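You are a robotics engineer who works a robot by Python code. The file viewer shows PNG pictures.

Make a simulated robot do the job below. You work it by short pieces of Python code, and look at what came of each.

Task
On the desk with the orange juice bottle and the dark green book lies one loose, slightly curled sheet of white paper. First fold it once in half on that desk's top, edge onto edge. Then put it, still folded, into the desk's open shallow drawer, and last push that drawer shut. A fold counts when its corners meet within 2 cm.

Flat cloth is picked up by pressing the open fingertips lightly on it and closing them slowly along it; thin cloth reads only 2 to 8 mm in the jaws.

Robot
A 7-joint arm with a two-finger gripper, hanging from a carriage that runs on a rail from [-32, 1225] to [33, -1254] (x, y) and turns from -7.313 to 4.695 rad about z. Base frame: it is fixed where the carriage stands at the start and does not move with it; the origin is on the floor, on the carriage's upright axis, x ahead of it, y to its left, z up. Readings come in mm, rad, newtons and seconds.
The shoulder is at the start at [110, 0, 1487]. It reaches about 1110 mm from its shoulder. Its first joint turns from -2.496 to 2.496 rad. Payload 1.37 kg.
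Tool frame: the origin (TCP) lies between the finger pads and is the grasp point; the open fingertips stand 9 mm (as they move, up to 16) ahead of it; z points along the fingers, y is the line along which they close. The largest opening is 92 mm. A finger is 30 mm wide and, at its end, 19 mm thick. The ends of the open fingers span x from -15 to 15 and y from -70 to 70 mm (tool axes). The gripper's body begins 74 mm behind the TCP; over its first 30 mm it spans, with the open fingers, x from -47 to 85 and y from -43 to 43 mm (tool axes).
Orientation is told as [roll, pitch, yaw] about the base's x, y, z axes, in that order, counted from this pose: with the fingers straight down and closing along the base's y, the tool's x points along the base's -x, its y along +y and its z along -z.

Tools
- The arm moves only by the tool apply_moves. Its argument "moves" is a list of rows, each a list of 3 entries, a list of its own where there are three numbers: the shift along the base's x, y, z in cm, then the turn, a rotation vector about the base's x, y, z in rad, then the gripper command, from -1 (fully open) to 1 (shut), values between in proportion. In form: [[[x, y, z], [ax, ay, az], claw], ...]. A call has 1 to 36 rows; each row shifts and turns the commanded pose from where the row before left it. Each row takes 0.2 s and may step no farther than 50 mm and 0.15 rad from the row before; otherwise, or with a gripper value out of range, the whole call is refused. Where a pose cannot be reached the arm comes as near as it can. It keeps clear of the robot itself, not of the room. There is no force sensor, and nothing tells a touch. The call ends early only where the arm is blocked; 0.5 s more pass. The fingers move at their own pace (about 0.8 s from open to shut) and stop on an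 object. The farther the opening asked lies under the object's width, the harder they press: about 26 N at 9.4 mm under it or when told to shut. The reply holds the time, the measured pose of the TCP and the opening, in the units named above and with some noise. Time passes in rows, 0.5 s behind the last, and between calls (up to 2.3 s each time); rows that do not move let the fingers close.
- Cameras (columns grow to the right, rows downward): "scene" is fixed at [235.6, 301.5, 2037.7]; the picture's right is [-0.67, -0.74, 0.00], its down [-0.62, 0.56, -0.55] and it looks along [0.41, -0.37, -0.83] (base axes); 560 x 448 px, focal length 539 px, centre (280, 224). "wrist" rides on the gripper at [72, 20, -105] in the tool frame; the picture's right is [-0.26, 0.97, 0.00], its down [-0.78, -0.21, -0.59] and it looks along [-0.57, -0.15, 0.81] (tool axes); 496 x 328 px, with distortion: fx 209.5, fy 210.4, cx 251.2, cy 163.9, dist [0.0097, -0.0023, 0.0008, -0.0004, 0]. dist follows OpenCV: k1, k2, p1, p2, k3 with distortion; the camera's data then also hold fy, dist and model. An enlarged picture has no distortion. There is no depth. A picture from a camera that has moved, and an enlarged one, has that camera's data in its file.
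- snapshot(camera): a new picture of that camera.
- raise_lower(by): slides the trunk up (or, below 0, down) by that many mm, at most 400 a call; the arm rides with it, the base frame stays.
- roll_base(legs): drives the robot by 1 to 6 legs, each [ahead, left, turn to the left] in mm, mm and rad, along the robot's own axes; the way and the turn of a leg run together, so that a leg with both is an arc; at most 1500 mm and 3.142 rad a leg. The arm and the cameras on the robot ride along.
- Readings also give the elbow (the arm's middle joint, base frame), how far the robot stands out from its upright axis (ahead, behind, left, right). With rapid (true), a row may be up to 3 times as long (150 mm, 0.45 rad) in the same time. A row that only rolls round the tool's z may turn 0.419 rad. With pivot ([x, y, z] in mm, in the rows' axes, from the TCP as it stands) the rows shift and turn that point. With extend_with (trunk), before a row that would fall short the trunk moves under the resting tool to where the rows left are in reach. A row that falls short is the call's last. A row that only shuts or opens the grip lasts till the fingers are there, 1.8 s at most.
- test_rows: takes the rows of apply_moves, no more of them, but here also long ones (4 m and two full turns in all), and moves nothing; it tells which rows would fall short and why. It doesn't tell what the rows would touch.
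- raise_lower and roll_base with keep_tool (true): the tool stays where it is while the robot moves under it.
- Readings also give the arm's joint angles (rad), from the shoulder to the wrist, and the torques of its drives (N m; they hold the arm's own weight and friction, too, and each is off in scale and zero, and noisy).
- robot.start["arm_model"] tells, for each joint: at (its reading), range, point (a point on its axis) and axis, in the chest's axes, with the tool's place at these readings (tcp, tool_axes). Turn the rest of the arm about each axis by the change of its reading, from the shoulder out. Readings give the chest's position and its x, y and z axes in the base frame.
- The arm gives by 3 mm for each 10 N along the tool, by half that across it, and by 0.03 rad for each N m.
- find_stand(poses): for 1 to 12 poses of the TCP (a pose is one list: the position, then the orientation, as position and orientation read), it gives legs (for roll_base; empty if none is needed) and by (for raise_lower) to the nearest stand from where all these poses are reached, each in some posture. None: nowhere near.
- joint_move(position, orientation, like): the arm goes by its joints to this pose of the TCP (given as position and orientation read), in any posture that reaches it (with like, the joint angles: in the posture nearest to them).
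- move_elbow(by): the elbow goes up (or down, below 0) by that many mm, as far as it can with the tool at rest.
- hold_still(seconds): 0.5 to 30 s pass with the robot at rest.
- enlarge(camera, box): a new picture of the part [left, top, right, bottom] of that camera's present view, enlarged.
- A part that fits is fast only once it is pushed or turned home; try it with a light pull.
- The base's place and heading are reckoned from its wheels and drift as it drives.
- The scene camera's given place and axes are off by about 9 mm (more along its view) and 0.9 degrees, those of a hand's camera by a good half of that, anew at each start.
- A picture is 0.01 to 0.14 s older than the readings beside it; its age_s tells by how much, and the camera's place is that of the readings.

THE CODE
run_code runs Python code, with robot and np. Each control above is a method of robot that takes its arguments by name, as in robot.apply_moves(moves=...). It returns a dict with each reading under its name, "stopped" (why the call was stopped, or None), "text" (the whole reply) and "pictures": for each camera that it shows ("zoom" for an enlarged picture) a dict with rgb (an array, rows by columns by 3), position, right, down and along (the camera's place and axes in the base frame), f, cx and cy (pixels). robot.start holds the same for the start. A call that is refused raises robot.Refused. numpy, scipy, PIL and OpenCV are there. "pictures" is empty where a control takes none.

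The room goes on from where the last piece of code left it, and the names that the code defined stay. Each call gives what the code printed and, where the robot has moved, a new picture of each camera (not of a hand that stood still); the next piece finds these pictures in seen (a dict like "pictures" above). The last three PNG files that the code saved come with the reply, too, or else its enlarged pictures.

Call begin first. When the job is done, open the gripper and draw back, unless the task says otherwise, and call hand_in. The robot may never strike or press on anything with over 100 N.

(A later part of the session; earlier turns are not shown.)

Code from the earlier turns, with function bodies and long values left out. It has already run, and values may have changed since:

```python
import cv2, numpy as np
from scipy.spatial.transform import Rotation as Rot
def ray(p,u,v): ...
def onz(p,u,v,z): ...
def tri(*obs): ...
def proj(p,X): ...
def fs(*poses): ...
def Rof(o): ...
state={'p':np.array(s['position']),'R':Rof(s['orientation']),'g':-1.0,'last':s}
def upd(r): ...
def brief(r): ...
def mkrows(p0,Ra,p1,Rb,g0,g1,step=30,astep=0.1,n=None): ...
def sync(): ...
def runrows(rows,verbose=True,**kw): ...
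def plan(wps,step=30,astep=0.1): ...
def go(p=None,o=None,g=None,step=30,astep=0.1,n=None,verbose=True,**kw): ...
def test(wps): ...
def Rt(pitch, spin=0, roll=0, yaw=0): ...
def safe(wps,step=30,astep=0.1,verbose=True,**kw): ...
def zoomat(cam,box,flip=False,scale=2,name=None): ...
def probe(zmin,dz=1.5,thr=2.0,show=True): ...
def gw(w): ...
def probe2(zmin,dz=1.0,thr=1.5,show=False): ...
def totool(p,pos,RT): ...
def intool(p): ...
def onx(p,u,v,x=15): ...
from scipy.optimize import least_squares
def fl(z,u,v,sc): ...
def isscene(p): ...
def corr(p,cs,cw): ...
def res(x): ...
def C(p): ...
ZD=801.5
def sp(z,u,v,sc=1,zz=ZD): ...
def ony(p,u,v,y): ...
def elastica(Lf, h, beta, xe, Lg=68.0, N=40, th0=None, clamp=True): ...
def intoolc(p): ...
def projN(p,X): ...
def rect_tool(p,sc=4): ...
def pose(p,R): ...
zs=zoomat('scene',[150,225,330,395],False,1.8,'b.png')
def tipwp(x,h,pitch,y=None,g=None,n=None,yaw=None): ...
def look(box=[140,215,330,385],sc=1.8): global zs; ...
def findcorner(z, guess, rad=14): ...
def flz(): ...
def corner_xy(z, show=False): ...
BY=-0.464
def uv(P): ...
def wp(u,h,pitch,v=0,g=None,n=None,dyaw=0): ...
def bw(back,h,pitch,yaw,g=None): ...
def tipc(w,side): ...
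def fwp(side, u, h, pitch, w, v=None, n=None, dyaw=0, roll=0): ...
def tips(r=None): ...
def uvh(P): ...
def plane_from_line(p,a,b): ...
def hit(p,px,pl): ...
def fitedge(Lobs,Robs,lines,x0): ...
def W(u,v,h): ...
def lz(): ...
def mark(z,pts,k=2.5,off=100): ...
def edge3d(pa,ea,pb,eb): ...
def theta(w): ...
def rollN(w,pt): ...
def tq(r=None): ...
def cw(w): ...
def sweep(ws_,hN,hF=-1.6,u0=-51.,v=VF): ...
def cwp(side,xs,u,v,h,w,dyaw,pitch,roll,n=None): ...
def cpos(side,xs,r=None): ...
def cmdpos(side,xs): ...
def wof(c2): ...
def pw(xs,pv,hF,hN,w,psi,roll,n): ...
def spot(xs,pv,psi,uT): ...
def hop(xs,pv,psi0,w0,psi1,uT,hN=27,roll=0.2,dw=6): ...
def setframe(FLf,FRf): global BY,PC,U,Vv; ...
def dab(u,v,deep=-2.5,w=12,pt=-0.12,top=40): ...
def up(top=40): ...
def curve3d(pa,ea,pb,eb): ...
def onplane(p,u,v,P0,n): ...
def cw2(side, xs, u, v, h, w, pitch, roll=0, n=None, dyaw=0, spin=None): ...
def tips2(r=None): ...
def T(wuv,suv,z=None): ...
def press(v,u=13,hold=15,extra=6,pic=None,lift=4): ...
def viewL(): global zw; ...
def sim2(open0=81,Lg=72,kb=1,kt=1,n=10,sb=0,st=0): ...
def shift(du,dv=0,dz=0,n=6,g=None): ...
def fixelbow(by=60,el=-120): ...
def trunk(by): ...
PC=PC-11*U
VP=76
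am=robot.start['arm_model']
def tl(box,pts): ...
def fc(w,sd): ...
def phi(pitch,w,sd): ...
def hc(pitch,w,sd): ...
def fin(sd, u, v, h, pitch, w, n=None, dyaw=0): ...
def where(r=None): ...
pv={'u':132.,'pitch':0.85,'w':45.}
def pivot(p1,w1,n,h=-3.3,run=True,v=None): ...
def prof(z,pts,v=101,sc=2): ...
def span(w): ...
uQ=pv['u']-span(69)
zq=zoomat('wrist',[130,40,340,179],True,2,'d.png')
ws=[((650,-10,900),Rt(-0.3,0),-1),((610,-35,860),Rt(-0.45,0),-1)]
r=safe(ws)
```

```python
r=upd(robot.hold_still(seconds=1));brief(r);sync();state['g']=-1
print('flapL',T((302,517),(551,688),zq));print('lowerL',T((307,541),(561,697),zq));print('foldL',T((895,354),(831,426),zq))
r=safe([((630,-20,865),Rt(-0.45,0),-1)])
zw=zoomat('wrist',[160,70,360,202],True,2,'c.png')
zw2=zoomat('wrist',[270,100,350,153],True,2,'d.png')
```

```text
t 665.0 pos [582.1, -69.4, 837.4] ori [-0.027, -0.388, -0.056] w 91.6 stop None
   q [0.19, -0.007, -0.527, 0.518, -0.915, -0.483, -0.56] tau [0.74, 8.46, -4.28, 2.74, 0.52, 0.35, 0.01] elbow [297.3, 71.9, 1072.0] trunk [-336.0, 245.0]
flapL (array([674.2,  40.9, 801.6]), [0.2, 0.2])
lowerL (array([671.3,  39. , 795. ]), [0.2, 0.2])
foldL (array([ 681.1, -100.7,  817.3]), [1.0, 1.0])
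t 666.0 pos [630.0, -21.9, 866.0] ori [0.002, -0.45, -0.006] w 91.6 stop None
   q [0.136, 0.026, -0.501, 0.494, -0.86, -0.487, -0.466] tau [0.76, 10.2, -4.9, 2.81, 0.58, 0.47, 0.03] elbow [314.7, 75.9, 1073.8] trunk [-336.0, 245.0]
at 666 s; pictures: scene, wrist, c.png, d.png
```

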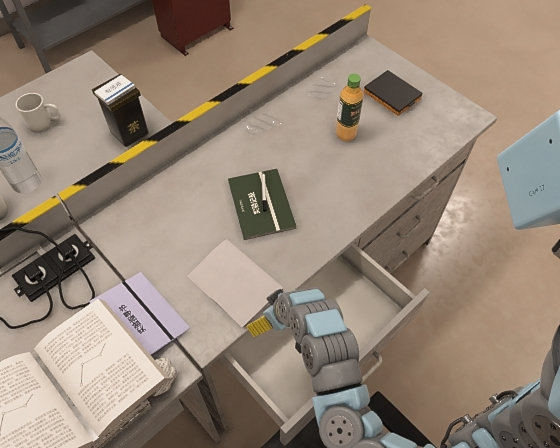

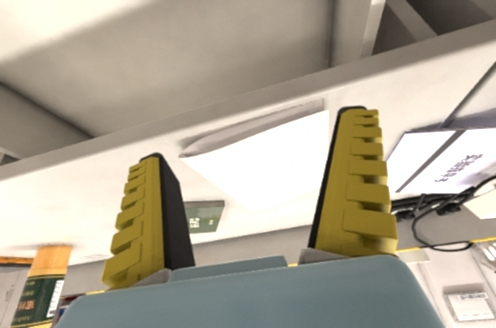

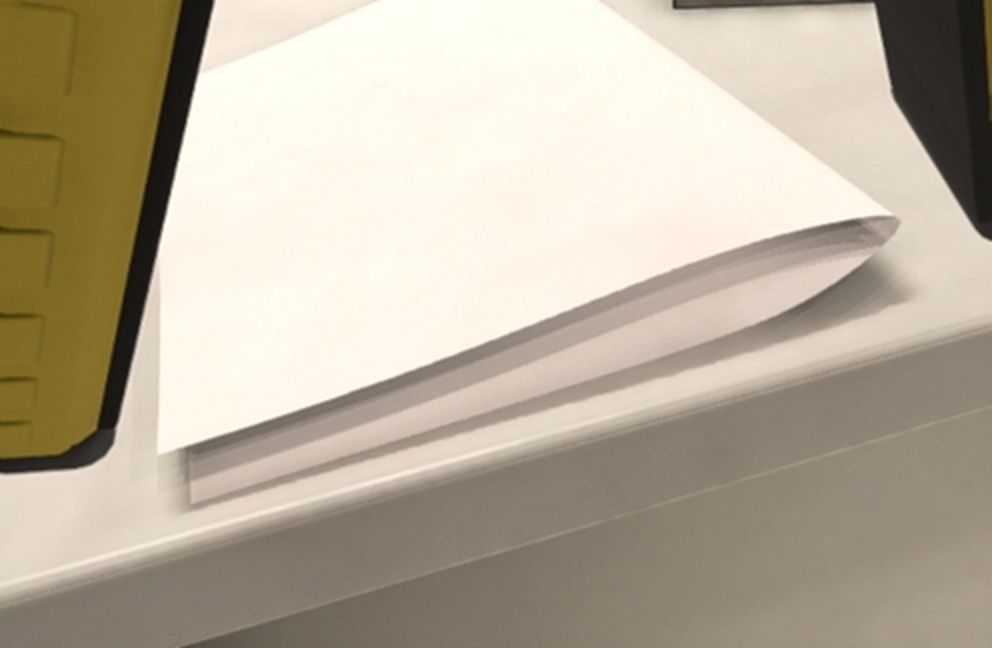

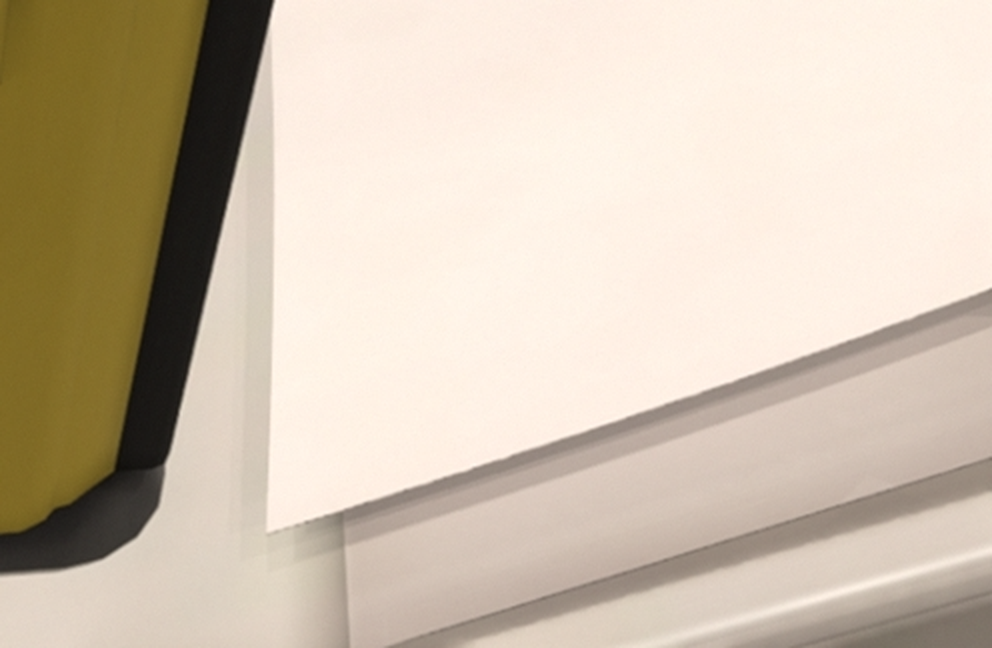

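```python
a=T((158,454),(551,688));b=T((191,504),(561,697));c=T((900,221),(831,426))
print('flapL',a,'lowerL',b,'foldL',c,'gap',np.linalg.norm(a[0]-b[0]),sep='\n')
a2=tri((C(zw),*fl(zw,158,454,2)),(C(zq),*fl(zq,302,517,2)));b2=tri((C(zw),*fl(zw,191,504,2)),(C(zq),*fl(zq,307,541,2)));print(a2,b2,np.linalg.norm(a2[0]-b2[0]))
print('flapR',sp(zs,182,344,1.8,ZD+6),'foldR',sp(zs,450,96,1.8,ZD+13))
R2=Rt(-0.25,-np.pi/2,roll=-0.3)
ws=[((690,40,910),Rt(-0.3,-0.8),-1),((760,110,900),R2,-1),((790,115,870),R2,-1)]
print(test(ws))
```

```text
flapL
(array([670.6,  43.4, 810.9]), [0.3, 0.3])
lowerL
(array([669.3,  40.6, 799.5]), [0.6, 0.6])
foldL
(array([ 680.4, -101.8,  815.4]), [0.8, 0.8])
gap
11.783138750565351
(array([671.8,  43.4, 810.1]), [0.7, 0.7]) (array([670. ,  40.5, 799. ]), [0.8, 0.8]) 11.606874266523025
flapR [874.2  60.2 807.5] foldR [890.1 -84.  814.5]
every row is in reach
at 666 s; pictures: scene, wrist
```

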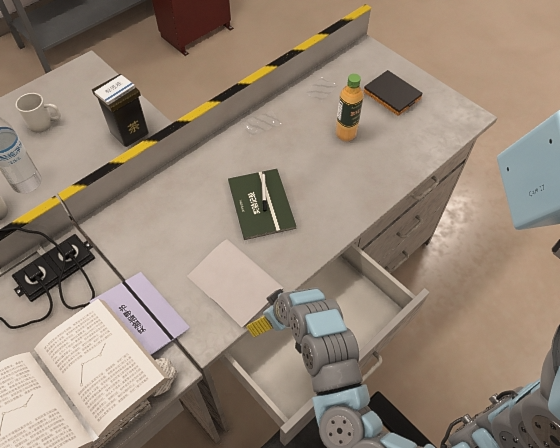

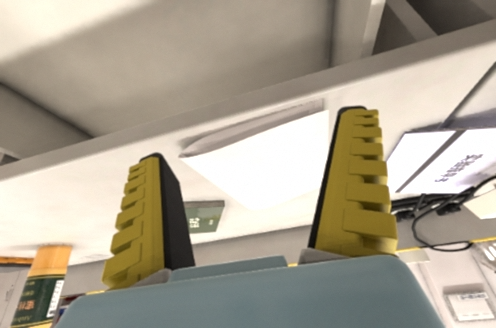

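```python
r=safe([((670,20,910),Rt(-0.35,-0.3),-1)],verbose=False)
trunk(-120)
R2=Rt(-0.35,-np.pi/2,roll=-0.3)
ws=[((710,60,910),Rt(-0.35,-0.9),-1),((770,110,900),R2,-1),((790,115,870),R2,-1)]
r=safe(ws)
if r:
    zw=zoomat('wrist',[100,60,400,258],True,2,'c.png')
    look([170,225,300,345])
```

```text
t 669.5 pos [668.8, 18.4, 908.1] ori [0.109, -0.337, -0.325] w 91.6 stop None
   q [-0.037, 0.175, -0.469, 0.508, -1.077, -0.663, -0.073] tau [1.46, 11.76, -3.38, 2.95, 0.41, 0.34, 0.07] elbow [394.2, 101.8, 1054.2] trunk [-216.0, 365.0]
t 672.9 pos [790.7, 115.2, 872.6] ori [0.348, -0.3, -1.57] w 91.6 stop None
   q [0.047, 0.325, -0.372, 0.204, -0.829, -0.562, 1.888] tau [1.62, 15.38, -4.08, 4.14, -1.12, 0.24, 0.0] elbow [493.4, 102.2, 1079.1] trunk [-216.0, 365.0]
at 673 s; pictures: scene, wrist, c.png, b.png
```

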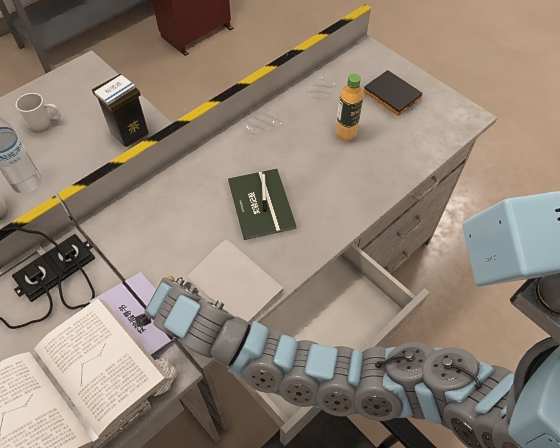

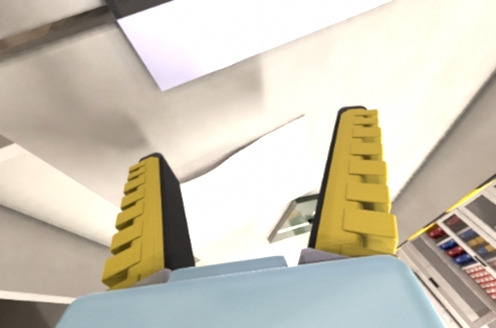

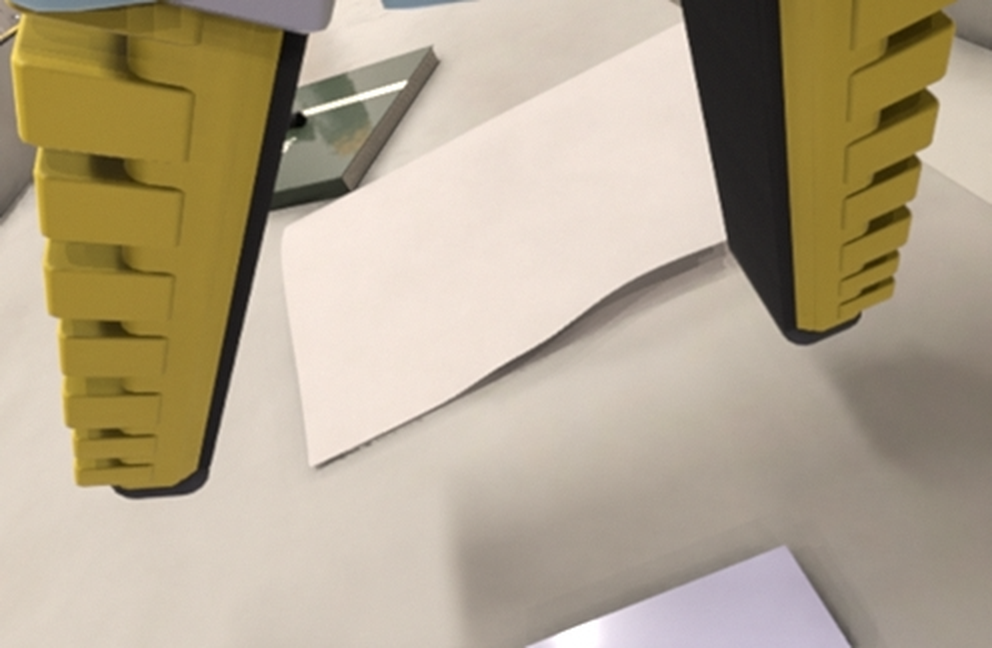

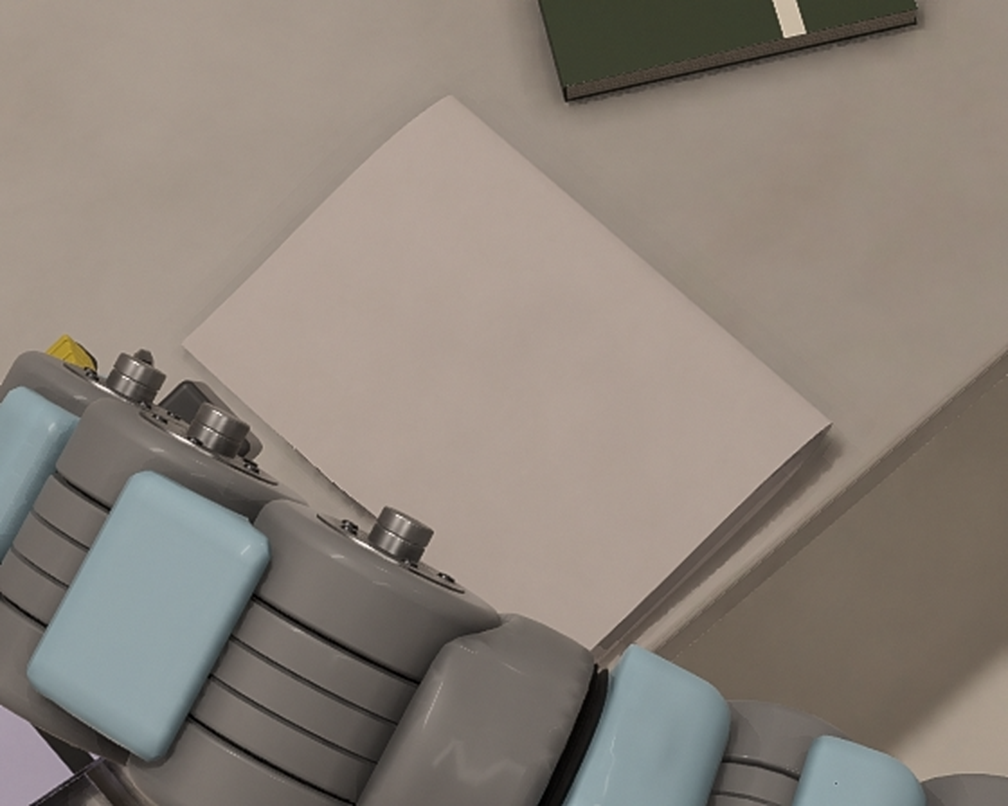

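```python
print('flapR',T((310,466),(182,344)))
r=upd(robot.hold_still(seconds=6))
zq=zoomat('wrist',[265,95,335,141],True,2,'c.png')
zq2=zoomat('scene',[178,262,213,290],False,1.8,'d.png')
```

```text
flapR (array([875.3,  59.6, 804.5]), [0.4, 0.4])
at 679 s; pictures: scene, wrist, c.png, d.png
```

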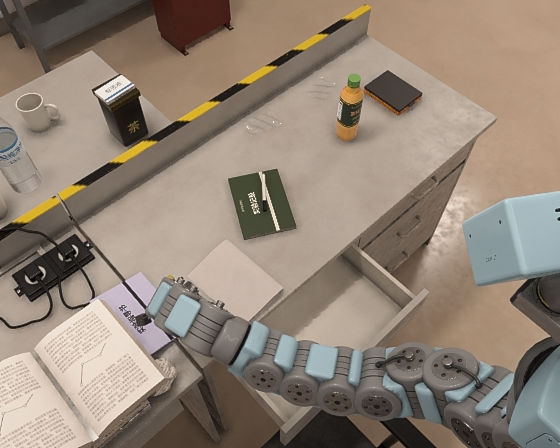

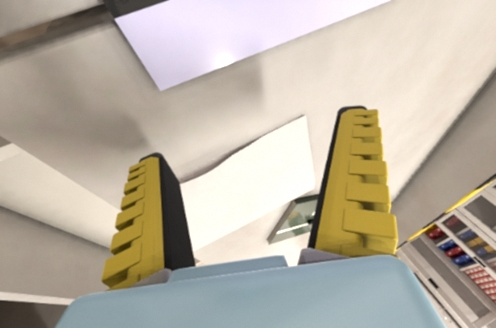

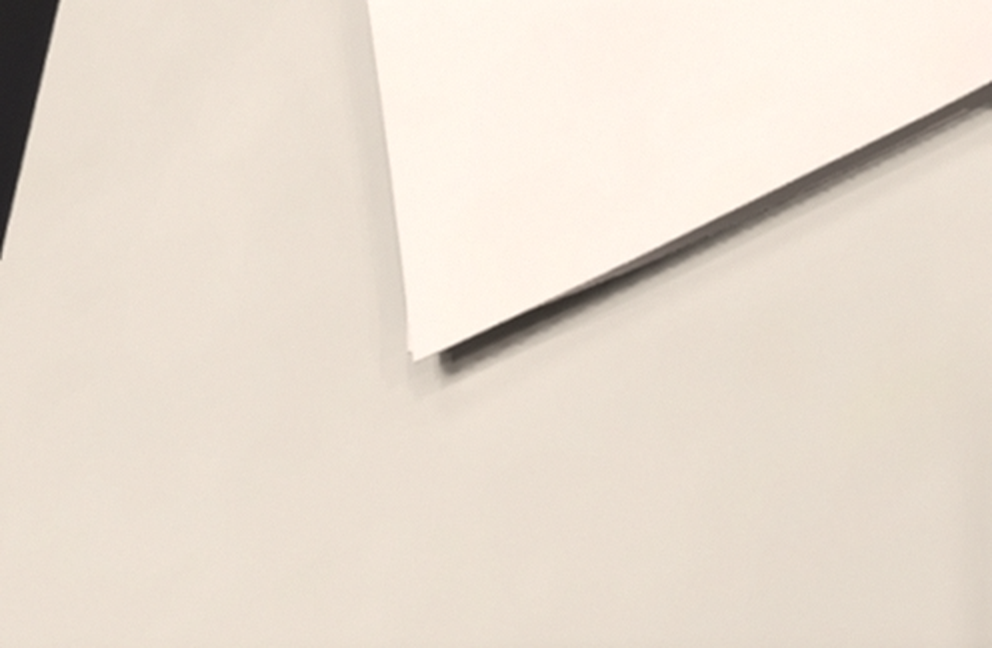

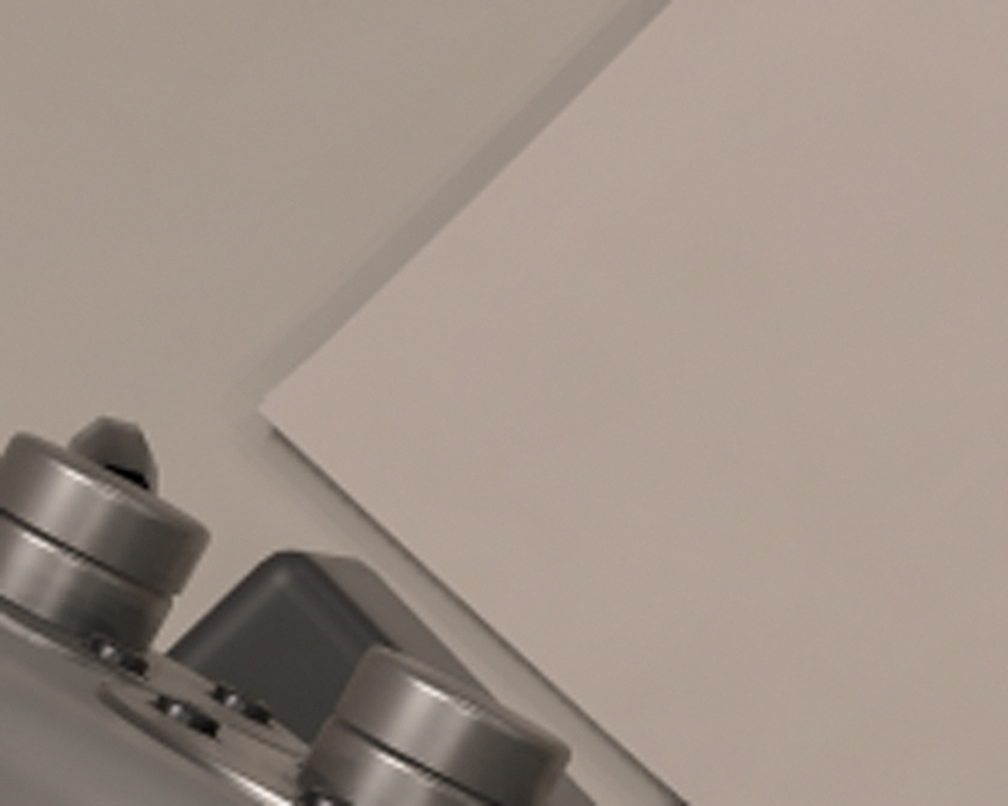

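```python
ws=[((770,100,910),R2,-1),((700,30,920),Rt(-0.3,-0.8),-1),((640,-120,900),Rt(-0.1,0),-1)]
r=safe(ws)
if r:
    zd=zoomat('wrist',[0,0,496,328],True,2,'c.png')
    zs2=zoomat('scene',[200,230,440,448],False,1.8,'b.png')
```

```text
t 683.2 pos [641.5, -121.4, 898.4] ori [0.0, -0.101, 0.003] w 91.6 stop None
   q [0.466, 0.182, -0.632, 0.438, -1.302, -0.693, -0.635] tau [0.66, 11.23, -5.17, 1.97, 0.07, 0.12, 0.04] elbow [441.6, 8.8, 1091.7] trunk [-227.0, 354.0]
at 683 s; pictures: scene, wrist, c.png, b.png
```

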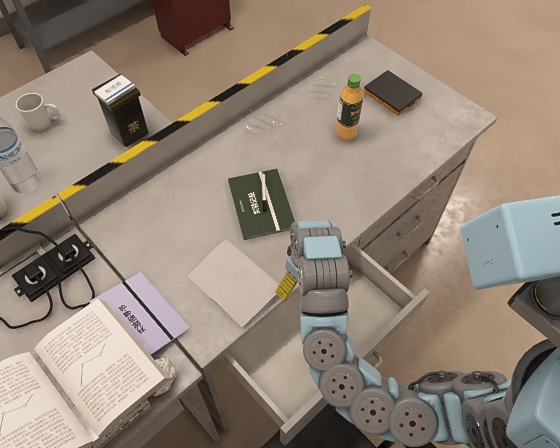

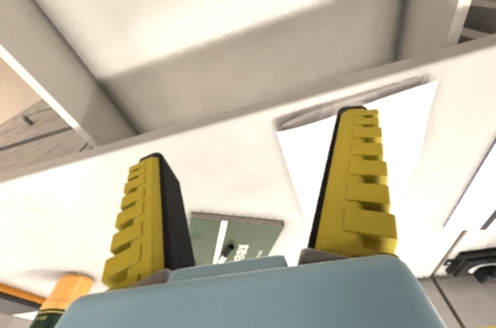

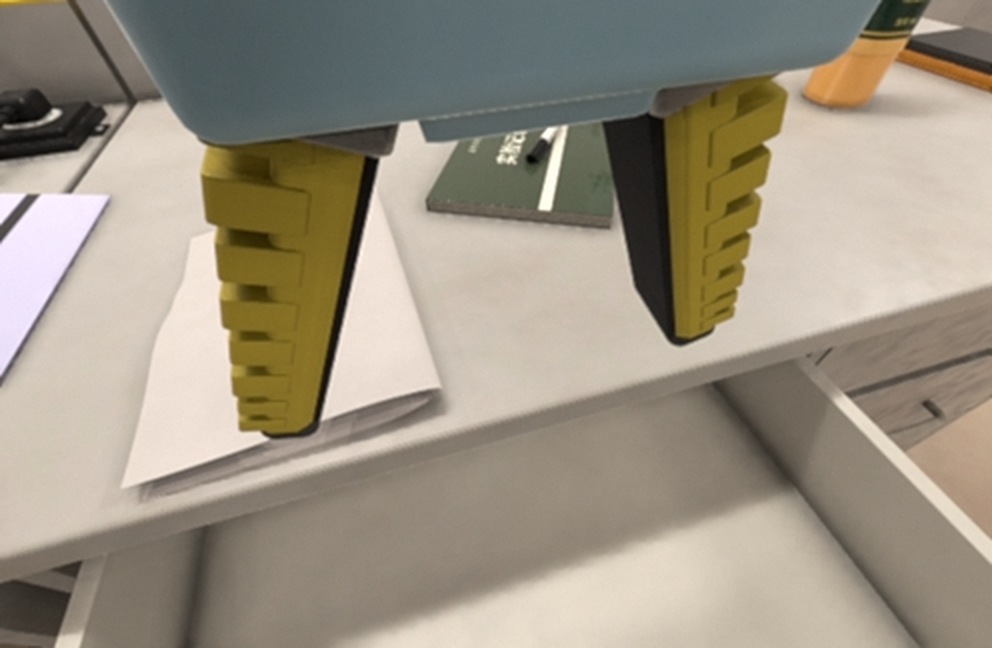

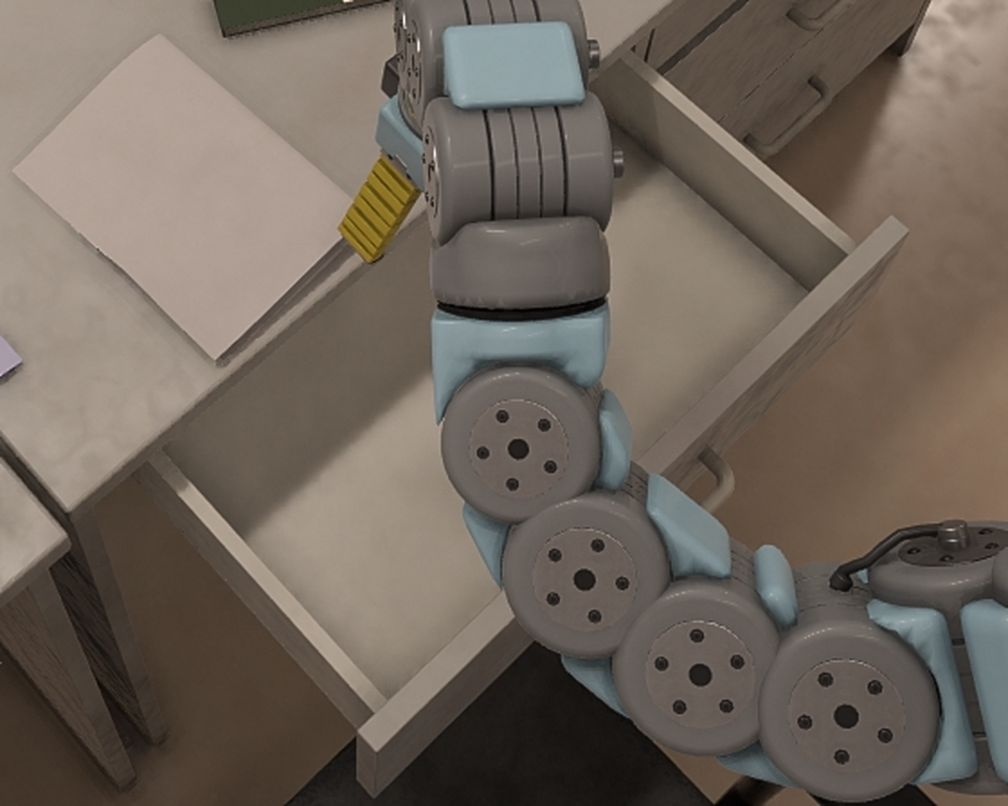

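```python
ZW=C(zd);ZS=C(zs2)
def pln(Z,a,b):
    o,d1=ray(Z,*a);_,d2=ray(Z,*b);n=np.cross(d1,d2);return o,n/np.linalg.norm(n)
def line3(wa,wb,sa,sb):
    o,n=pln(ZW,fl(zd,*wa,2),fl(zd,*wb,2))
    return [np.round(onplane(ZS,s[0]/1.8,s[1]/1.8,o,n),1) for s in (sa,sb)]
print('shadow pt',tri((ZW,*fl(zd,793,483,2)),(ZS,660/1.8,163/1.8)))
print('floor/right',line3((715,383),(925,648),(612,122),(808,290)))
print('right top inner',line3((800,358),(992,572),(622,55),(848,252)))
print('left top inner',line3((106,555),(80,648),(163,450),(385,700)))
print('shadow line',line3((793,483),(335,648),(243,533),(428,372)))
for nm,p in dict(panel_in_L=(360,733),panel_out_L=(377,752),panel_in_R=(893,216),panel_out_R=(908,232),wallL_in=(385,700),wallR_in=(848,252)).items():
    print(nm,[np.round(sp(zs2,*p,1.8,z),0).tolist() for z in (760,770)])
print('panel bottom',[np.round(onx(ZS,374/1.8,797/1.8,x),0) for x in (424,)])
```

```text
shadow pt (array([ 625.4, -357.5,  654.1]), [2.2, 2.2])
floor/right [array([ 670.2, -348.6,  666.3]), array([ 472.3, -357.1,  665.2])]
right top inner [array([ 680.5, -357.5,  746.5]), array([ 463.3, -374.6,  721.3])]
left top inner [array([668.7,  95.7, 742.1]), array([449.1,  90.6, 734.9])]
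shadow line [array([603.9,  82.3, 688.3]), array([ 619.6, -106.7,  639.7])]
panel_in_L [[440.0, 119.0, 760.0], [439.0, 121.0, 770.0]]
panel_out_L [[425.0, 119.0, 760.0], [424.0, 120.0, 770.0]]
panel_in_R [[454.0, -400.0, 760.0], [452.0, -395.0, 770.0]]
panel_out_R [[439.0, -399.0, 760.0], [437.0, -393.0, 770.0]]
wallL_in [[445.0, 95.0, 760.0], [443.0, 96.0, 770.0]]
wallR_in [[457.0, -355.0, 760.0], [455.0, -350.0, 770.0]]
panel bottom [array([424., 121., 634.])]
at 683 s; pictures: none, as the robot has not moved
```

```python
def Rp(theta,yaw): return Rt(-(np.pi/2-theta),-np.pi/2,yaw=yaw)
YD=np.pi/2+0.024
G=[((615,-30,803),Rp(0.32,0)),((560,-30,810),Rp(0.32,0)),((615,-30,900),Rp(0.32,0)),((562,-110,900),Rp(0.4,YD)),((562,-110,780),Rp(0.6,YD)),((562,-110,680),Rp(0.62,YD)),((562,-130,690),Rp(1.1,YD)),((562,-180,800),Rp(1.1,YD))]
print(fs(*[pose(*g) for g in G]))
for g in G: print(fs(pose(*g)))
print(test([((580,-110,900),Rp(0.9,YD),None)]+[(g[0],g[1],None) for g in G[3:]]))
```

```text
([], 0.0)
([], 0.0)
([], 0.0)
([], 0.0)
([], 0.0)
([], 0.0)
([], -100.0)
([], 0.0)
([], 0.0)
would fall short: row 1, 2, 3, 4, 5, 6 (row 1: joint 3, 6 at its end (1 is at the shoulder); short by 61.0 mm and 0.681 rad; another posture of the arm reaches the last pose; with extend_with the robot looks for a place from which the rows are in reach)
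at 683 s; pictures: scene, wrist
```

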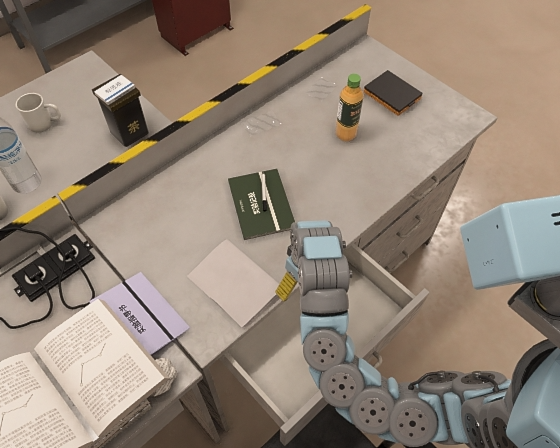

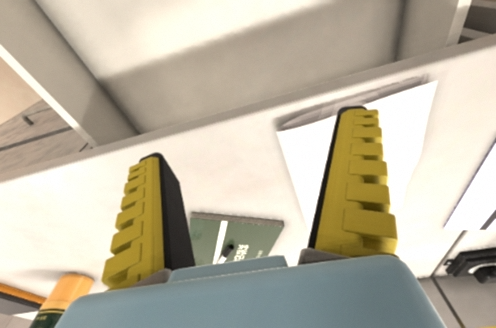

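```python
AT=np.array(am['at']);RG=np.array(am['range']);PTS=np.array(am['point']);AX=np.array(am['axis']);TCP0=np.array(am['tcp']);TA=np.array(am['tool_axes']).T
def FK(q,chest,pts=False):
    M=np.eye(3);t=np.zeros(3);P=[]
    for i in range(7):
        P.append(M@PTS[i]+t+chest)
        Ri=Rot.from_rotvec(AX[i]*(q[i]-AT[i])).as_matrix()
        t=t+M@(PTS[i]-Ri@PTS[i]);M=M@Ri
    p=M@TCP0+t+chest;A=M@TA
    return (p,A,np.array(P)) if pts else (p,A)
def chest_of(trunkdown,y=-73.8): return np.array([1.2,y,1083.0-trunkdown])
for q,td,p,el in [([0.466,0.182,-0.632,0.438,-1.302,-0.693,-0.635],-227,[641.5,-121.4,898.4],[441.6,8.8,1091.7]),([-0.162,0.337,0.424,0.152,0.88,-0.625,-1.951],-241,[732.7,-214.0,852.2],[499.9,-238.6,1095.9]),([-0.229,0.082,-0.585,0.632,-1.173,-0.541,-0.67],-184,[599.9,-16.2,844.7],[298.2,120.0,1008.0]),([0.208,0.635,-0.4,-0.276,-0.019,-0.288,0.538],-240,[698.2,-10.8,828.9],[562.8,31.9,1252.3]),([-0.909,0.464,0.23,0.045,-0.391,-0.548,1.972],-219,[749.3,171.7,886.3],[503.7,206.6,1159.5])]:
    a,A,P=FK(q,chest_of(td),True);print(np.round(a-p),np.round(P[3]-el))
```

```text
[-33. -36. -15.] [-35. -33. -14.]
[-28.  18.  47.] [-24.  12.  53.]
[-29.  31. -70.] [-24.  18. -48.]
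[-235.  -83.  152.] [-163.  -40.  145.]
[-61. -78.  60.] [-46. -63.  71.]
at 683 s; pictures: none, as the robot has not moved
```

```python
def rz(a): c,s=np.cos(a),np.sin(a);return np.array([[c,-s,0],[s,c,0],[0,0,1]])
def ry(a): c,s=np.cos(a),np.sin(a);return np.array([[c,0,s],[0,1,0],[-s,0,c]])
def rx(a): c,s=np.cos(a),np.sin(a);return np.array([[1,0,0],[0,c,-s],[0,s,c]])
def FK2(q,chest,L,pts=False):
    p=chest+[110,0,85.];M=rz(-q[0]);P=[p];axs=[]
    def adv(d):
        nonlocal p
        p=p-M[:,2]*d;P.append(p)
    adv(L[0]);axs.append(-M[:,1])
    for k in range(3): M=M@ry(-q[1]);adv(L[1] if k<2 else L[2])
    axs.append(-M[:,0])
    for k in range(2): M=M@rx(-q[2]);adv(L[3] if k<1 else L[4])
    axs.append(-M[:,1])
    for k in range(4): M=M@ry(-q[3]);adv(L[5] if k<3 else L[6])
    axs.append(-M[:,2]);M=M@rz(-q[4]);axs.append(-M[:,1])
    for k in range(3): M=M@ry(-q[5]);adv(L[7] if k<2 else L[8])
    M=M@rz(-q[6])
    return (p,M,np.array(P),axs) if pts else (p,M)
L0=np.array([150,60,80,60,120,60,130,45,190.])
p,M,P,axs=FK2(AT,np.zeros(3),L0,True)
print(np.round(np.array(axs),2));print(np.round(AX[1:6]/np.linalg.norm(AX[1:6],axis=1)[:,None],2));print(np.round(M,2))
D=[([0.466,0.182,-0.632,0.438,-1.302,-0.693,-0.635],-227,[641.5,-121.4,898.4],[441.6,8.8,1091.7]),([-0.162,0.337,0.424,0.152,0.88,-0.625,-1.951],-241,[732.7,-214.0,852.2],[499.9,-238.6,1095.9]),([-0.229,0.082,-0.585,0.632,-1.173,-0.541,-0.67],-184,[599.9,-16.2,844.7],[298.2,120.0,1008.0]),([0.208,0.635,-0.4,-0.276,-0.019,-0.288,0.538],-240,[698.2,-10.8,828.9],[562.8,31.9,1252.3]),([-0.909,0.464,0.23,0.045,-0.391,-0.548,1.972],-219,[749.3,171.7,886.3],[503.7,206.6,1159.5]),([-0.871,0.194,0.576,0.323,0.824,-0.59,2.169],-219,[731.5,74.2,837.7],[462.3,-34.8,1036.2]),([0.19,-0.007,-0.527,0.518,-0.915,-0.483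,-0.56],-336,[582.1,-69.4,837.4],[297.3,71.9,1072.0]),([-0.213,0.508,-0.223,-0.119,-0.667,-0.546,0.806],-240,[695.0,42.7,845.9],[536.5,148.3,1157.9]),([0.667,0.475,-0.501,0.012,-0.119,-0.515,0.421],-184,[764.5,-16.0,815.3],[554.8,-88.9,1123.3])]
def rs(L):
    o=[]
    for q,td,pp,el in D:
        p,M,P,_=FK2(q,chest_of(td),L,True);o+=list(p-pp)+list(0.3*(P[6:10].mean(0)-el))
    p,M,P,_=FK2(AT,np.zeros(3),L,True);o+=list(p-TCP0)+list(P[1:4].mean(0)-PTS[1])+list(P[4:6].mean(0)-PTS[2])+list(P[6:10].mean(0)-PTS[3])+list(P[10:13].mean(0)-PTS[5])
    return np.array(o)
f=least_squares(rs,L0);LL=f.x;print(np.round(LL,1),np.round(np.abs(f.fun).max(),1));print(np.round(f.fun[-15:]))
```

```text
[[ 0.1 -1.  -0. ]
 [-0.8 -0.1 -0.6]
 [-0.5 -0.4  0.8]
 [ 0.9 -0.2  0.5]
 [-0.2 -1.   0. ]]
[[ 0.1 -1.   0. ]
 [-0.8 -0.1 -0.6]
 [-0.5 -0.4  0.8]
 [ 0.9 -0.2  0.5]
 [-0.2 -1.   0. ]]
[[ 1. -0. -0.]
 [ 0.  1.  0.]
 [ 0. -0.  1.]]
[ 96.4  73.   36.9 132.   16.3  83.  112.3  59.  202.5] 58.7
[  6. -11.  -7. -21.  -2.  48. -16.  -1.   7. -59.  57. -40. -38.  -2.
  17.]
at 683 s; pictures: none, as the robot has not moved
```

```python
def rs(L):
    o=[]
    for q,td,pp,el in D:
        p,M,P,_=FK2(q,chest_of(td),L,True);o+=list(p-pp)
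    p,M,P,_=FK2(AT,np.zeros(3),L,True);o+=list(p-TCP0)
    return np.r_[o,0.01*(L-L0)]
f=least_squares(rs,L0);LL=f.x;print(np.round(LL,1),np.round(np.abs(f.fun).max(),1))
p,M,P,_=FK2(AT,np.zeros(3),LL,True);print(np.round(P))
for q,td,pp,el in D[:4]:
    p,M,P,_=FK2(q,chest_of(td),LL,True);print(np.round(np.linalg.norm(P-el,axis=1)))
```

```text
[ 88.4  65.7  71.6  72.4  66.   68.7 126.4  68.  212.6] 13.7
[[ 110.    0.   85.]
 [ 110.    0.   -3.]
 [ 123.    1.  -68.]
 [ 149.    4. -128.]
 [ 190.    9. -187.]
 [ 229.  -29. -235.]
 [ 248.  -89. -253.]
 [ 285. -147. -259.]
 [ 335. -193. -251.]
 [ 392. -224. -230.]
 [ 502. -247. -170.]
 [ 567. -260. -184.]
 [ 609. -269. -236.]
 [ 609. -269. -449.]]
[456. 403. 364. 327. 291. 238. 190. 131.  65.   6. 131. 187. 222. 306.]
[526. 478. 436. 387. 333. 267. 203. 136.  68.   2. 127. 187. 230. 339.]
[437. 371. 326. 285. 248. 207. 180. 133.  73.   8. 120. 183. 233. 370.]
[489. 469. 429. 374. 319. 255. 196. 131.  63.   6. 132. 198. 261. 449.]
at 683 s; pictures: none, as the robot has not moved
```

```python
def rs(L):
    o=[]
    for q,td,pp,el in D:
        p,M,P,_=FK2(q,chest_of(td),L,True);o+=list(p-pp)+list(P[9]-el)
    p,M,P,_=FK2(AT,np.zeros(3),L,True);o+=list(p-TCP0)
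    return np.r_[o,0.01*(L-L0)]
f=least_squares(rs,LL);LL=f.x;print(np.round(LL,1),np.round(np.abs(f.fun).max(),1))
MID=RG.mean(1);HALF=(RG[:,1]-RG[:,0])/2
def IK(p,R,td,q0,y=-73.8,wm=1.0,wq=0.0):
    Rm=R.as_matrix();ch=chest_of(td,y)
    def f(q):
        a,M=FK2(q,ch,LL)
        return np.r_[a-p,200*Rot.from_matrix(M@Rm.T).as_rotvec(),wm*((q-MID)/HALF)**3,wq*(q-q0)]
    s=least_squares(f,np.clip(q0,RG[:,0]+1e-3,RG[:,1]-1e-3),bounds=(RG[:,0],RG[:,1]),max_nfev=60)
    return s.x,np.linalg.norm(s.fun[:6])
rng=np.random.default_rng(0)
def sols(p,R,td,y=-73.8,n=14):
    out=[]
    for k in range(n):
        q0=MID+HALF*rng.uniform(-.8,.8,7);q0[0]*=0.5
        q,e=IK(np.array(p,float),R,td,q0,y)
        if e<2 and not any(np.abs(q-o).max()<0.15 for o in out): out.append(q)
    return out
for nm,(p,R),tds in (('grip',G[0],(-380,-300)),('high',G[3],(-380,-300)),('place',G[5],(-300,-200))):
    for td in tds:
        for q in sols(p,R,td):
            P=FK2(q,chest_of(td),LL,True)[2];print(nm,td,np.round(q,2).tolist(),'m',round(np.abs((q-MID)/HALF).max(),2),'el',np.round(P[9]))
```

```text
[ 91.2  63.7  69.7  79.5  62.6  67.9 129.5  67.3 213.1] 14.7
grip -380 [0.01, -0.06, -0.08, 0.35, -2.35, -0.01, -2.52] m 0.84 el [163. -34. 956.]
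grip -380 [0.01, -0.06, -0.08, 0.35, 0.68, 0.01, 0.73] m 0.38 el [163. -33. 956.]
grip -380 [0.34, -0.08, -0.21, 0.34, 1.42, -0.08, -0.38] m 0.49 el [173.  15. 969.]
grip -300 [0.15, -0.1, -0.23, 0.45, 0.37, -0.11, 0.71] m 0.58 el [157.  18. 911.]
grip -300 [0.62, -0.16, -0.5, 0.43, -2.53, 0.24, 2.87] m 0.96 el [211.  96. 973.]
grip -300 [0.21, -0.1, -0.27, 0.45, 0.48, -0.12, 0.51] m 0.58 el [161.  31. 917.]
grip -300 [-0.94, -0.17, 0.5, 0.44, -0.5, -0.35, -2.87] m 0.96 el [ 256. -201.  972.]
grip -300 [0.05, -0.09, -0.16, 0.45, 0.12, -0.1, 1.11] m 0.59 el [153.  -5. 903.]
grip -300 [0.18, -0.1, -0.25, 0.45, -2.71, 0.11, -2.53] m 0.95 el [159.  25. 914.]
grip -300 [0.09, -0.09, -0.19, 0.45, 0.22, -0.1, 0.96] m 0.58 el [154.   3. 905.]
high -380 [0.09, 0.18, 0.33, 0.17, 1.56, -0.68, -0.46] m 1.0 el [ 366. -279. 1077.]
high -380 [1.37, 0.33, -0.41, -0.07, 0.53, -0.53, -0.69] m 0.78 el [ 396. -335. 1147.]
high -380 [1.22, 0.39, -0.36, -0.13, 0.71, -0.5, -0.83] m 0.73 el [ 420. -345. 1172.]
high -380 [0.19, 0.45, 0.27, -0.2, 0.81, -0.55, -1.21] m 0.81 el [ 488. -296. 1206.]
high -380 [-1.79, -0.34, 0.41, 0.07, -2.58, -0.53, -0.71] m 0.9 el [ 399. -338. 1151.]
high -380 [-0.05, 0.18, 0.4, 0.14, -1.49, 0.68, 2.62] m 1.0 el [ 372. -275. 1088.]
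high -300 [-0.14, 0.14, 0.52, 0.2, -1.15, 0.68, 2.87] m 1.0 el [ 351. -295. 1041.]
high -300 [1.6, 0.39, -0.58, -0.11, 0.67, -0.51, -0.61] m 0.93 el [ 387. -351. 1137.]
high -300 [1.39, 0.48, -0.52, -0.19, 0.95, -0.48, -0.83] m 0.83 el [ 423. -354. 1174.]
high -300 [1.42, 0.47, -0.53, -0.18, -2.22, 0.48, 2.34] m 0.85 el [ 419. -354. 1170.]
high -300 [-0.13, 0.14, 0.51, 0.2, 1.98, -0.68, -0.27] m 1.0 el [ 350. -295. 1040.]
place -300 [0.6, 0.32, -0.02, -0.05, 0.73, -0.48, -0.93] m 0.71 el [ 437. -278. 1010.]
place -300 [0.32, 0.31, 0.12, -0.04, -2.26, 0.51, 2.16] m 0.79 el [ 443. -261. 1010.]
place -300 [-2.39, -0.28, 0.1, -0.01, 0.61, 0.51, 2.33] m 0.97 el [ 415. -274.  991.]
place -300 [0.4, 0.32, 0.08, -0.05, 0.84, -0.5, -0.98] m 0.73 el [ 445. -267. 1012.]
place -200 [-0.0, 0.15, 0.37, 0.21, 1.51, -0.63, -0.39] m 0.92 el [ 356. -266.  895.]
place -200 [-0.25, 0.14, 0.47, 0.16, 1.69, -0.62, -0.48] m 0.91 el [ 364. -261.  913.]
place -200 [1.54, 0.28, -0.51, -0.05, 0.19, -0.49, -0.57] m 0.82 el [ 384. -309.  962.]
place -200 [1.6, 0.12, -0.55, 0.11, 2.86, 0.64, 2.53] m 1.0 el [ 379. -235.  926.]
place -200 [-1.63, -0.3, 0.51, 0.07, 0.25, 0.48, 2.56] m 0.85 el [ 388. -314.  968.]
place -200 [1.28, 0.4, -0.43, -0.15, 0.6, -0.41, -0.77] m 0.69 el [ 425. -329. 1003.]
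place -200 [1.62, 0.22, -0.54, -0.01, 0.01, -0.54, -0.54] m 0.85 el [ 375. -290.  947.]
at 683 s; pictures: none, as the robot has not moved
```

```python
def track(path,y,q0,show=False,wq=3.0):
    q=np.array(q0,float);worst=0;minq4=9;err=0;out=[]
    for (p,R,td) in path:
        q,e=IK(np.array(p,float),R,td,q,y,wm=2.0,wq=wq);err=max(err,e)
        m=np.abs((q-MID)/HALF).max();worst=max(worst,m);minq4=min(minq4,q[3]);P=FK2(q,chest_of(td,y),LL,True)[2]
        out.append(P)
        if show: print(np.round(p),td,np.round(q,2).tolist(),round(m,2),round(e,1),'el',np.round(P[9]),'w1',np.round(P[10]))
    return round(worst,2),round(minq4,2),round(err,1)
def mkpath(yg,tdg,tdp):
    pa=[((560,yg,815),Rp(0.32,0),tdg),((620,yg,803),Rp(0.32,0),tdg),((610,yg,880),Rp(0.32,0),tdg)]
    for k in range(1,5): pa.append(((610-12*k,yg+(-110-yg)*k/4,880),Rp(0.32+0.04*k,YD*k/4),tdg))
    pa+=[((562,-110,770),Rp(0.6,YD),(tdg+tdp)/2),((562,-110,680),Rp(0.62,YD),tdp),((562,-130,690),Rp(1.1,YD),tdp),((562,-180,800),Rp(1.1,YD),tdp)]
    return pa
for y in (-74,-250,-350,-450):
    for tdg,tdp in ((-380,-230),(-340,-200)):
        print(y,tdg,tdp,track(mkpath(-100,tdg,tdp),y,[0,-0.06,0,0.35,0.3,0.0,1.1]))
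```

```text
-74 -380 -230 (np.float64(0.99), np.float64(0.2), np.float64(0.2))
-74 -340 -200 (np.float64(1.0), np.float64(0.22), np.float64(0.2))
-250 -380 -230 (np.float64(0.92), np.float64(0.3), np.float64(0.1))
-250 -340 -200 (np.float64(0.94), np.float64(0.33), np.float64(0.1))
-350 -380 -230 (np.float64(0.95), np.float64(0.21), np.float64(0.1))
-350 -340 -200 (np.float64(0.98), np.float64(0.26), np.float64(0.1))
-450 -380 -230 (np.float64(1.0), np.float64(0.02), np.float64(0.1))
-450 -340 -200 (np.float64(1.0), np.float64(0.12), np.float64(0.1))
at 683 s; pictures: none, as the robot has not moved
```

```python
print(track(mkpath(-100,-380,-230),-280,[0,-0.06,0,0.35,0.3,0.0,1.1],True))
print('drag');
for p,R,td in (((790,-10,816),Rt(-0.15,0),-200),((690,-90,816),Rt(-0.15,0),-280)):
    for q in sols(p,R,td,-280,8): print(p,np.round(q,2).tolist(),round(np.abs((q-MID)/HALF).max(),2))
```

```text
[ 560 -100  815] -380 [-0.0, -0.1, -0.32, 0.34, 0.11, 0.07, 0.83] 0.51 0.0 el [ 119. -126.  991.] w1 [ 234. -109.  933.]
[ 620 -100  803] -380 [0.1, -0.04, -0.3, 0.28, 0.14, 0.08, 0.82] 0.48 0.0 el [ 182. -132.  984.] w1 [ 295. -111.  923.]
[ 610 -100  880] -380 [0.05, -0.09, -0.42, 0.38, 0.01, -0.01, 0.7] 0.67 0.0 el [ 156.  -97. 1028.] w1 [280. -99. 989.]
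[ 598. -102.  880.] -380 [-0.1, -0.08, -0.15, 0.45, 0.5, -0.17, 0.71] 0.59 0.1 el [ 156. -211.  983.] w1 [ 285. -207.  981.]
[ 586. -105.  880.] -380 [0.09, -0.05, -0.03, 0.45, 0.98, -0.33, 0.36] 0.58 0.1 el [ 197. -274.  980.] w1 [ 325. -287.  988.]
[ 574. -108.  880.] -380 [0.18, 0.01, 0.03, 0.4, 1.17, -0.48, 0.16] 0.7 0.0 el [ 263. -322.  991.] w1 [ 390. -345. 1001.]
[ 562. -110.  880.] -380 [0.11, 0.1, 0.09, 0.33, 1.26, -0.58, -0.05] 0.86 0.0 el [ 342. -352. 1017.] w1 [ 469. -372. 1021.]
[ 562 -110  770] -305.0 [-0.01, 0.09, 0.14, 0.32, 1.23, -0.55, -0.05] 0.81 0.0 el [ 344. -349.  943.] w1 [ 473. -358.  944.]
[ 562 -110  680] -230 [-0.06, 0.1, 0.16, 0.31, 1.26, -0.53, -0.07] 0.79 0.0 el [ 346. -349.  867.] w1 [ 475. -355.  862.]
[ 562 -130  690] -230 [-0.3, 0.07, 0.29, 0.4, 1.04, -0.55, 0.38] 0.81 0.0 el [ 358. -340.  909.] w1 [ 477. -300.  941.]
[ 562 -180  800] -230 [-0.13, 0.1, 0.39, 0.47, 1.34, -0.63, 0.53] 0.92 0.0 el [ 372. -401.  971.] w1 [ 477. -360. 1034.]
(np.float64(0.92), np.float64(0.28), np.float64(0.1))
drag
(790, -10, 816) [-0.77, 0.46, 0.25, 0.03, 0.05, -0.46, 0.28] 0.67
(790, -10, 816) [-0.02, 0.46, -0.26, 0.03, -0.17, -0.46, 0.54] 0.68
(690, -90, 816) [-1.14, 0.57, 0.6, -0.2, -0.19, -0.23, 0.07] 0.95
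(690, -90, 816) [-0.9, 0.19, 0.47, 0.29, 0.71, -0.58, 0.52] 0.85
(690, -90, 816) [0.11, 0.2, -0.4, 0.31, -0.71, -0.59, 0.14] 0.86
(690, -90, 816) [-0.7, 0.2, 0.34, 0.33, 0.51, -0.61, 0.51] 0.9
(690, -90, 816) [-0.9, 0.19, 0.47, 0.28, -2.43, 0.58, -2.62] 0.87
at 683 s; pictures: none, as the robot has not moved
```

```python
for p in [(205,527),(195,590),(187,648),(106,555),(80,648)]:
    print(p,np.round(ony(ZW,*fl(zd,*p,2),97.5),0))
for p in [(715,383),(925,648),(800,358),(992,572)]:
    print(p,np.round(ony(ZW,*fl(zd,*p,2),-353),0))
setframe((681,-105),(890,-87));print(PC,BY)
Rd=Rt(-0.12,0,yaw=BY-np.pi/2)
c=W(100,0,0);print(c)
ws=[((720,-40,900),Rd,gw(50)),((c[0],c[1],860),Rd,gw(50)),((c[0],c[1],822),Rd,gw(50),8)]
e=[((c[0]-45,c[1]-20,816),Rt(-0.12,0,yaw=0.024),gw(50)),((688,-60,816),Rt(-0.12,0,yaw=0.024),gw(50))]
print(test(ws+e))
```

```text
(205, 527) [716.  97. 652.]
(195, 590) [673.  97. 650.]
(187, 648) [639.  97. 646.]
(106, 555) [675.  97. 740.]
(80, 648) [632.  97. 737.]
(715, 383) [ 725. -353.  658.]
(925, 648) [ 520. -353.  668.]
(800, 358) [ 682. -353.  751.]
(992, 572) [ 546. -353.  746.]
[785.5 -96. ] 1.65670873132047
[776.9   3.6 801.5]
every row is in reach
at 683 s; pictures: scene, wrist
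```

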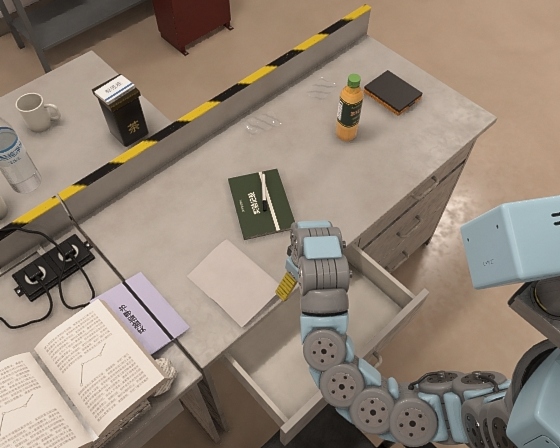

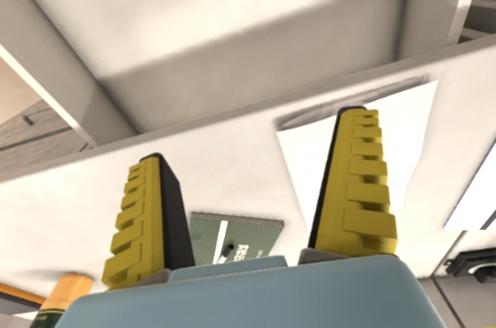

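```python
r=safe(ws)
if r:
    lg=probe2(812,show=True)
    zw=zoomat('wrist',[60,0,440,251],True,2,'c.png')
```

```text
t 686.5 pos [777.0, 1.4, 820.8] ori [0.0, -0.116, 0.089] w 50.4 stop None
   q [0.531, 0.325, -0.456, 0.159, -0.483, -0.557, 0.089] tau [1.4, 13.2, -6.42, 4.88, -0.12, 0.26, 0.02] elbow [523.6, -41.1, 1081.4] trunk [-227.0, 354.0]
[821.  820.2  12.4   4.6  -6.3] 50.4
[820.  818.8  13.    4.5  -5.9] 50.4
[819.  819.2  12.8   5.2  -6.2] 50.4
[818.  818.9  11.2   3.7  -5.5] 50.4
[817.  818.9  11.3   0.9  -4.2] 50.4
at 689 s; pictures: scene, wrist, c.png
```

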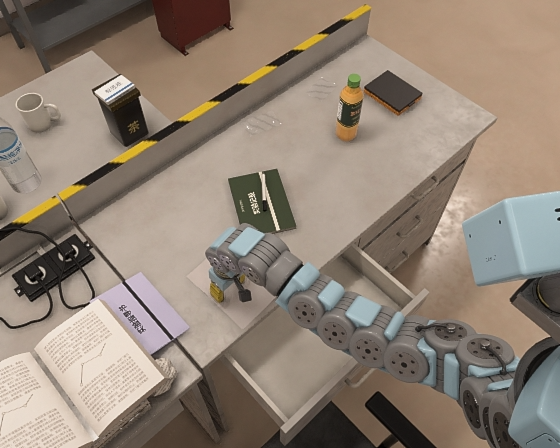

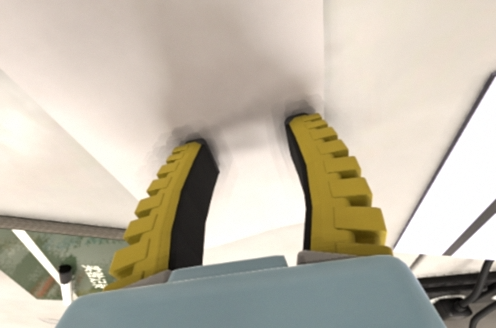

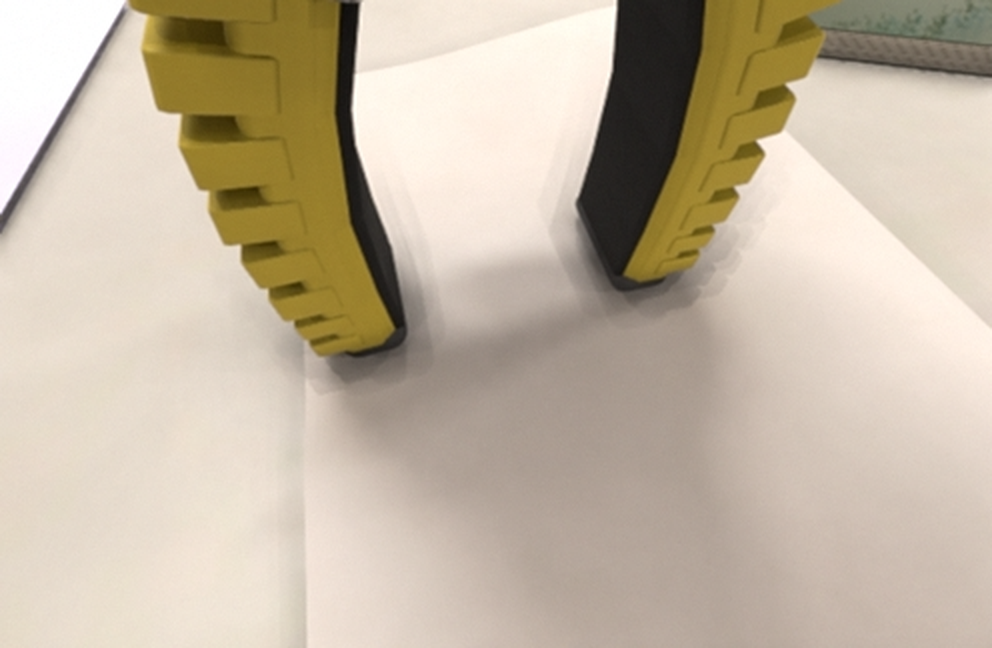

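```python
z=state['p'][2]
Re=Rt(-0.12,0,yaw=0.024)
r=safe([((735,-15,z),Re,None,8)]);
if r: r=safe([((692,-60,z),Re,None,10)])
look([190,225,330,360])
```

```text
t 691.1 pos [733.7, -15.7, 817.8] ori [0.002, -0.119, 0.03] w 50.4 stop None
   q [0.545, 0.23, -0.532, 0.26, -0.798, -0.607, -0.075] tau [0.47, 6.05, -4.72, 0.2, -0.04, -1.43, 0.06] elbow [477.0, -10.5, 1047.2] trunk [-219.0, 362.0]
t 693.6 pos [693.5, -61.8, 818.8] ori [0.002, -0.119, 0.03] w 50.4 stop None
   q [0.478, 0.176, -0.536, 0.354, -0.956, -0.637, -0.339] tau [1.14, 6.0, -3.79, 0.1, -0.34, -1.01, 0.05] elbow [446.0, 4.6, 1035.9] trunk [-219.0, 362.0]
at 694 s; pictures: scene, wrist, b.png
```

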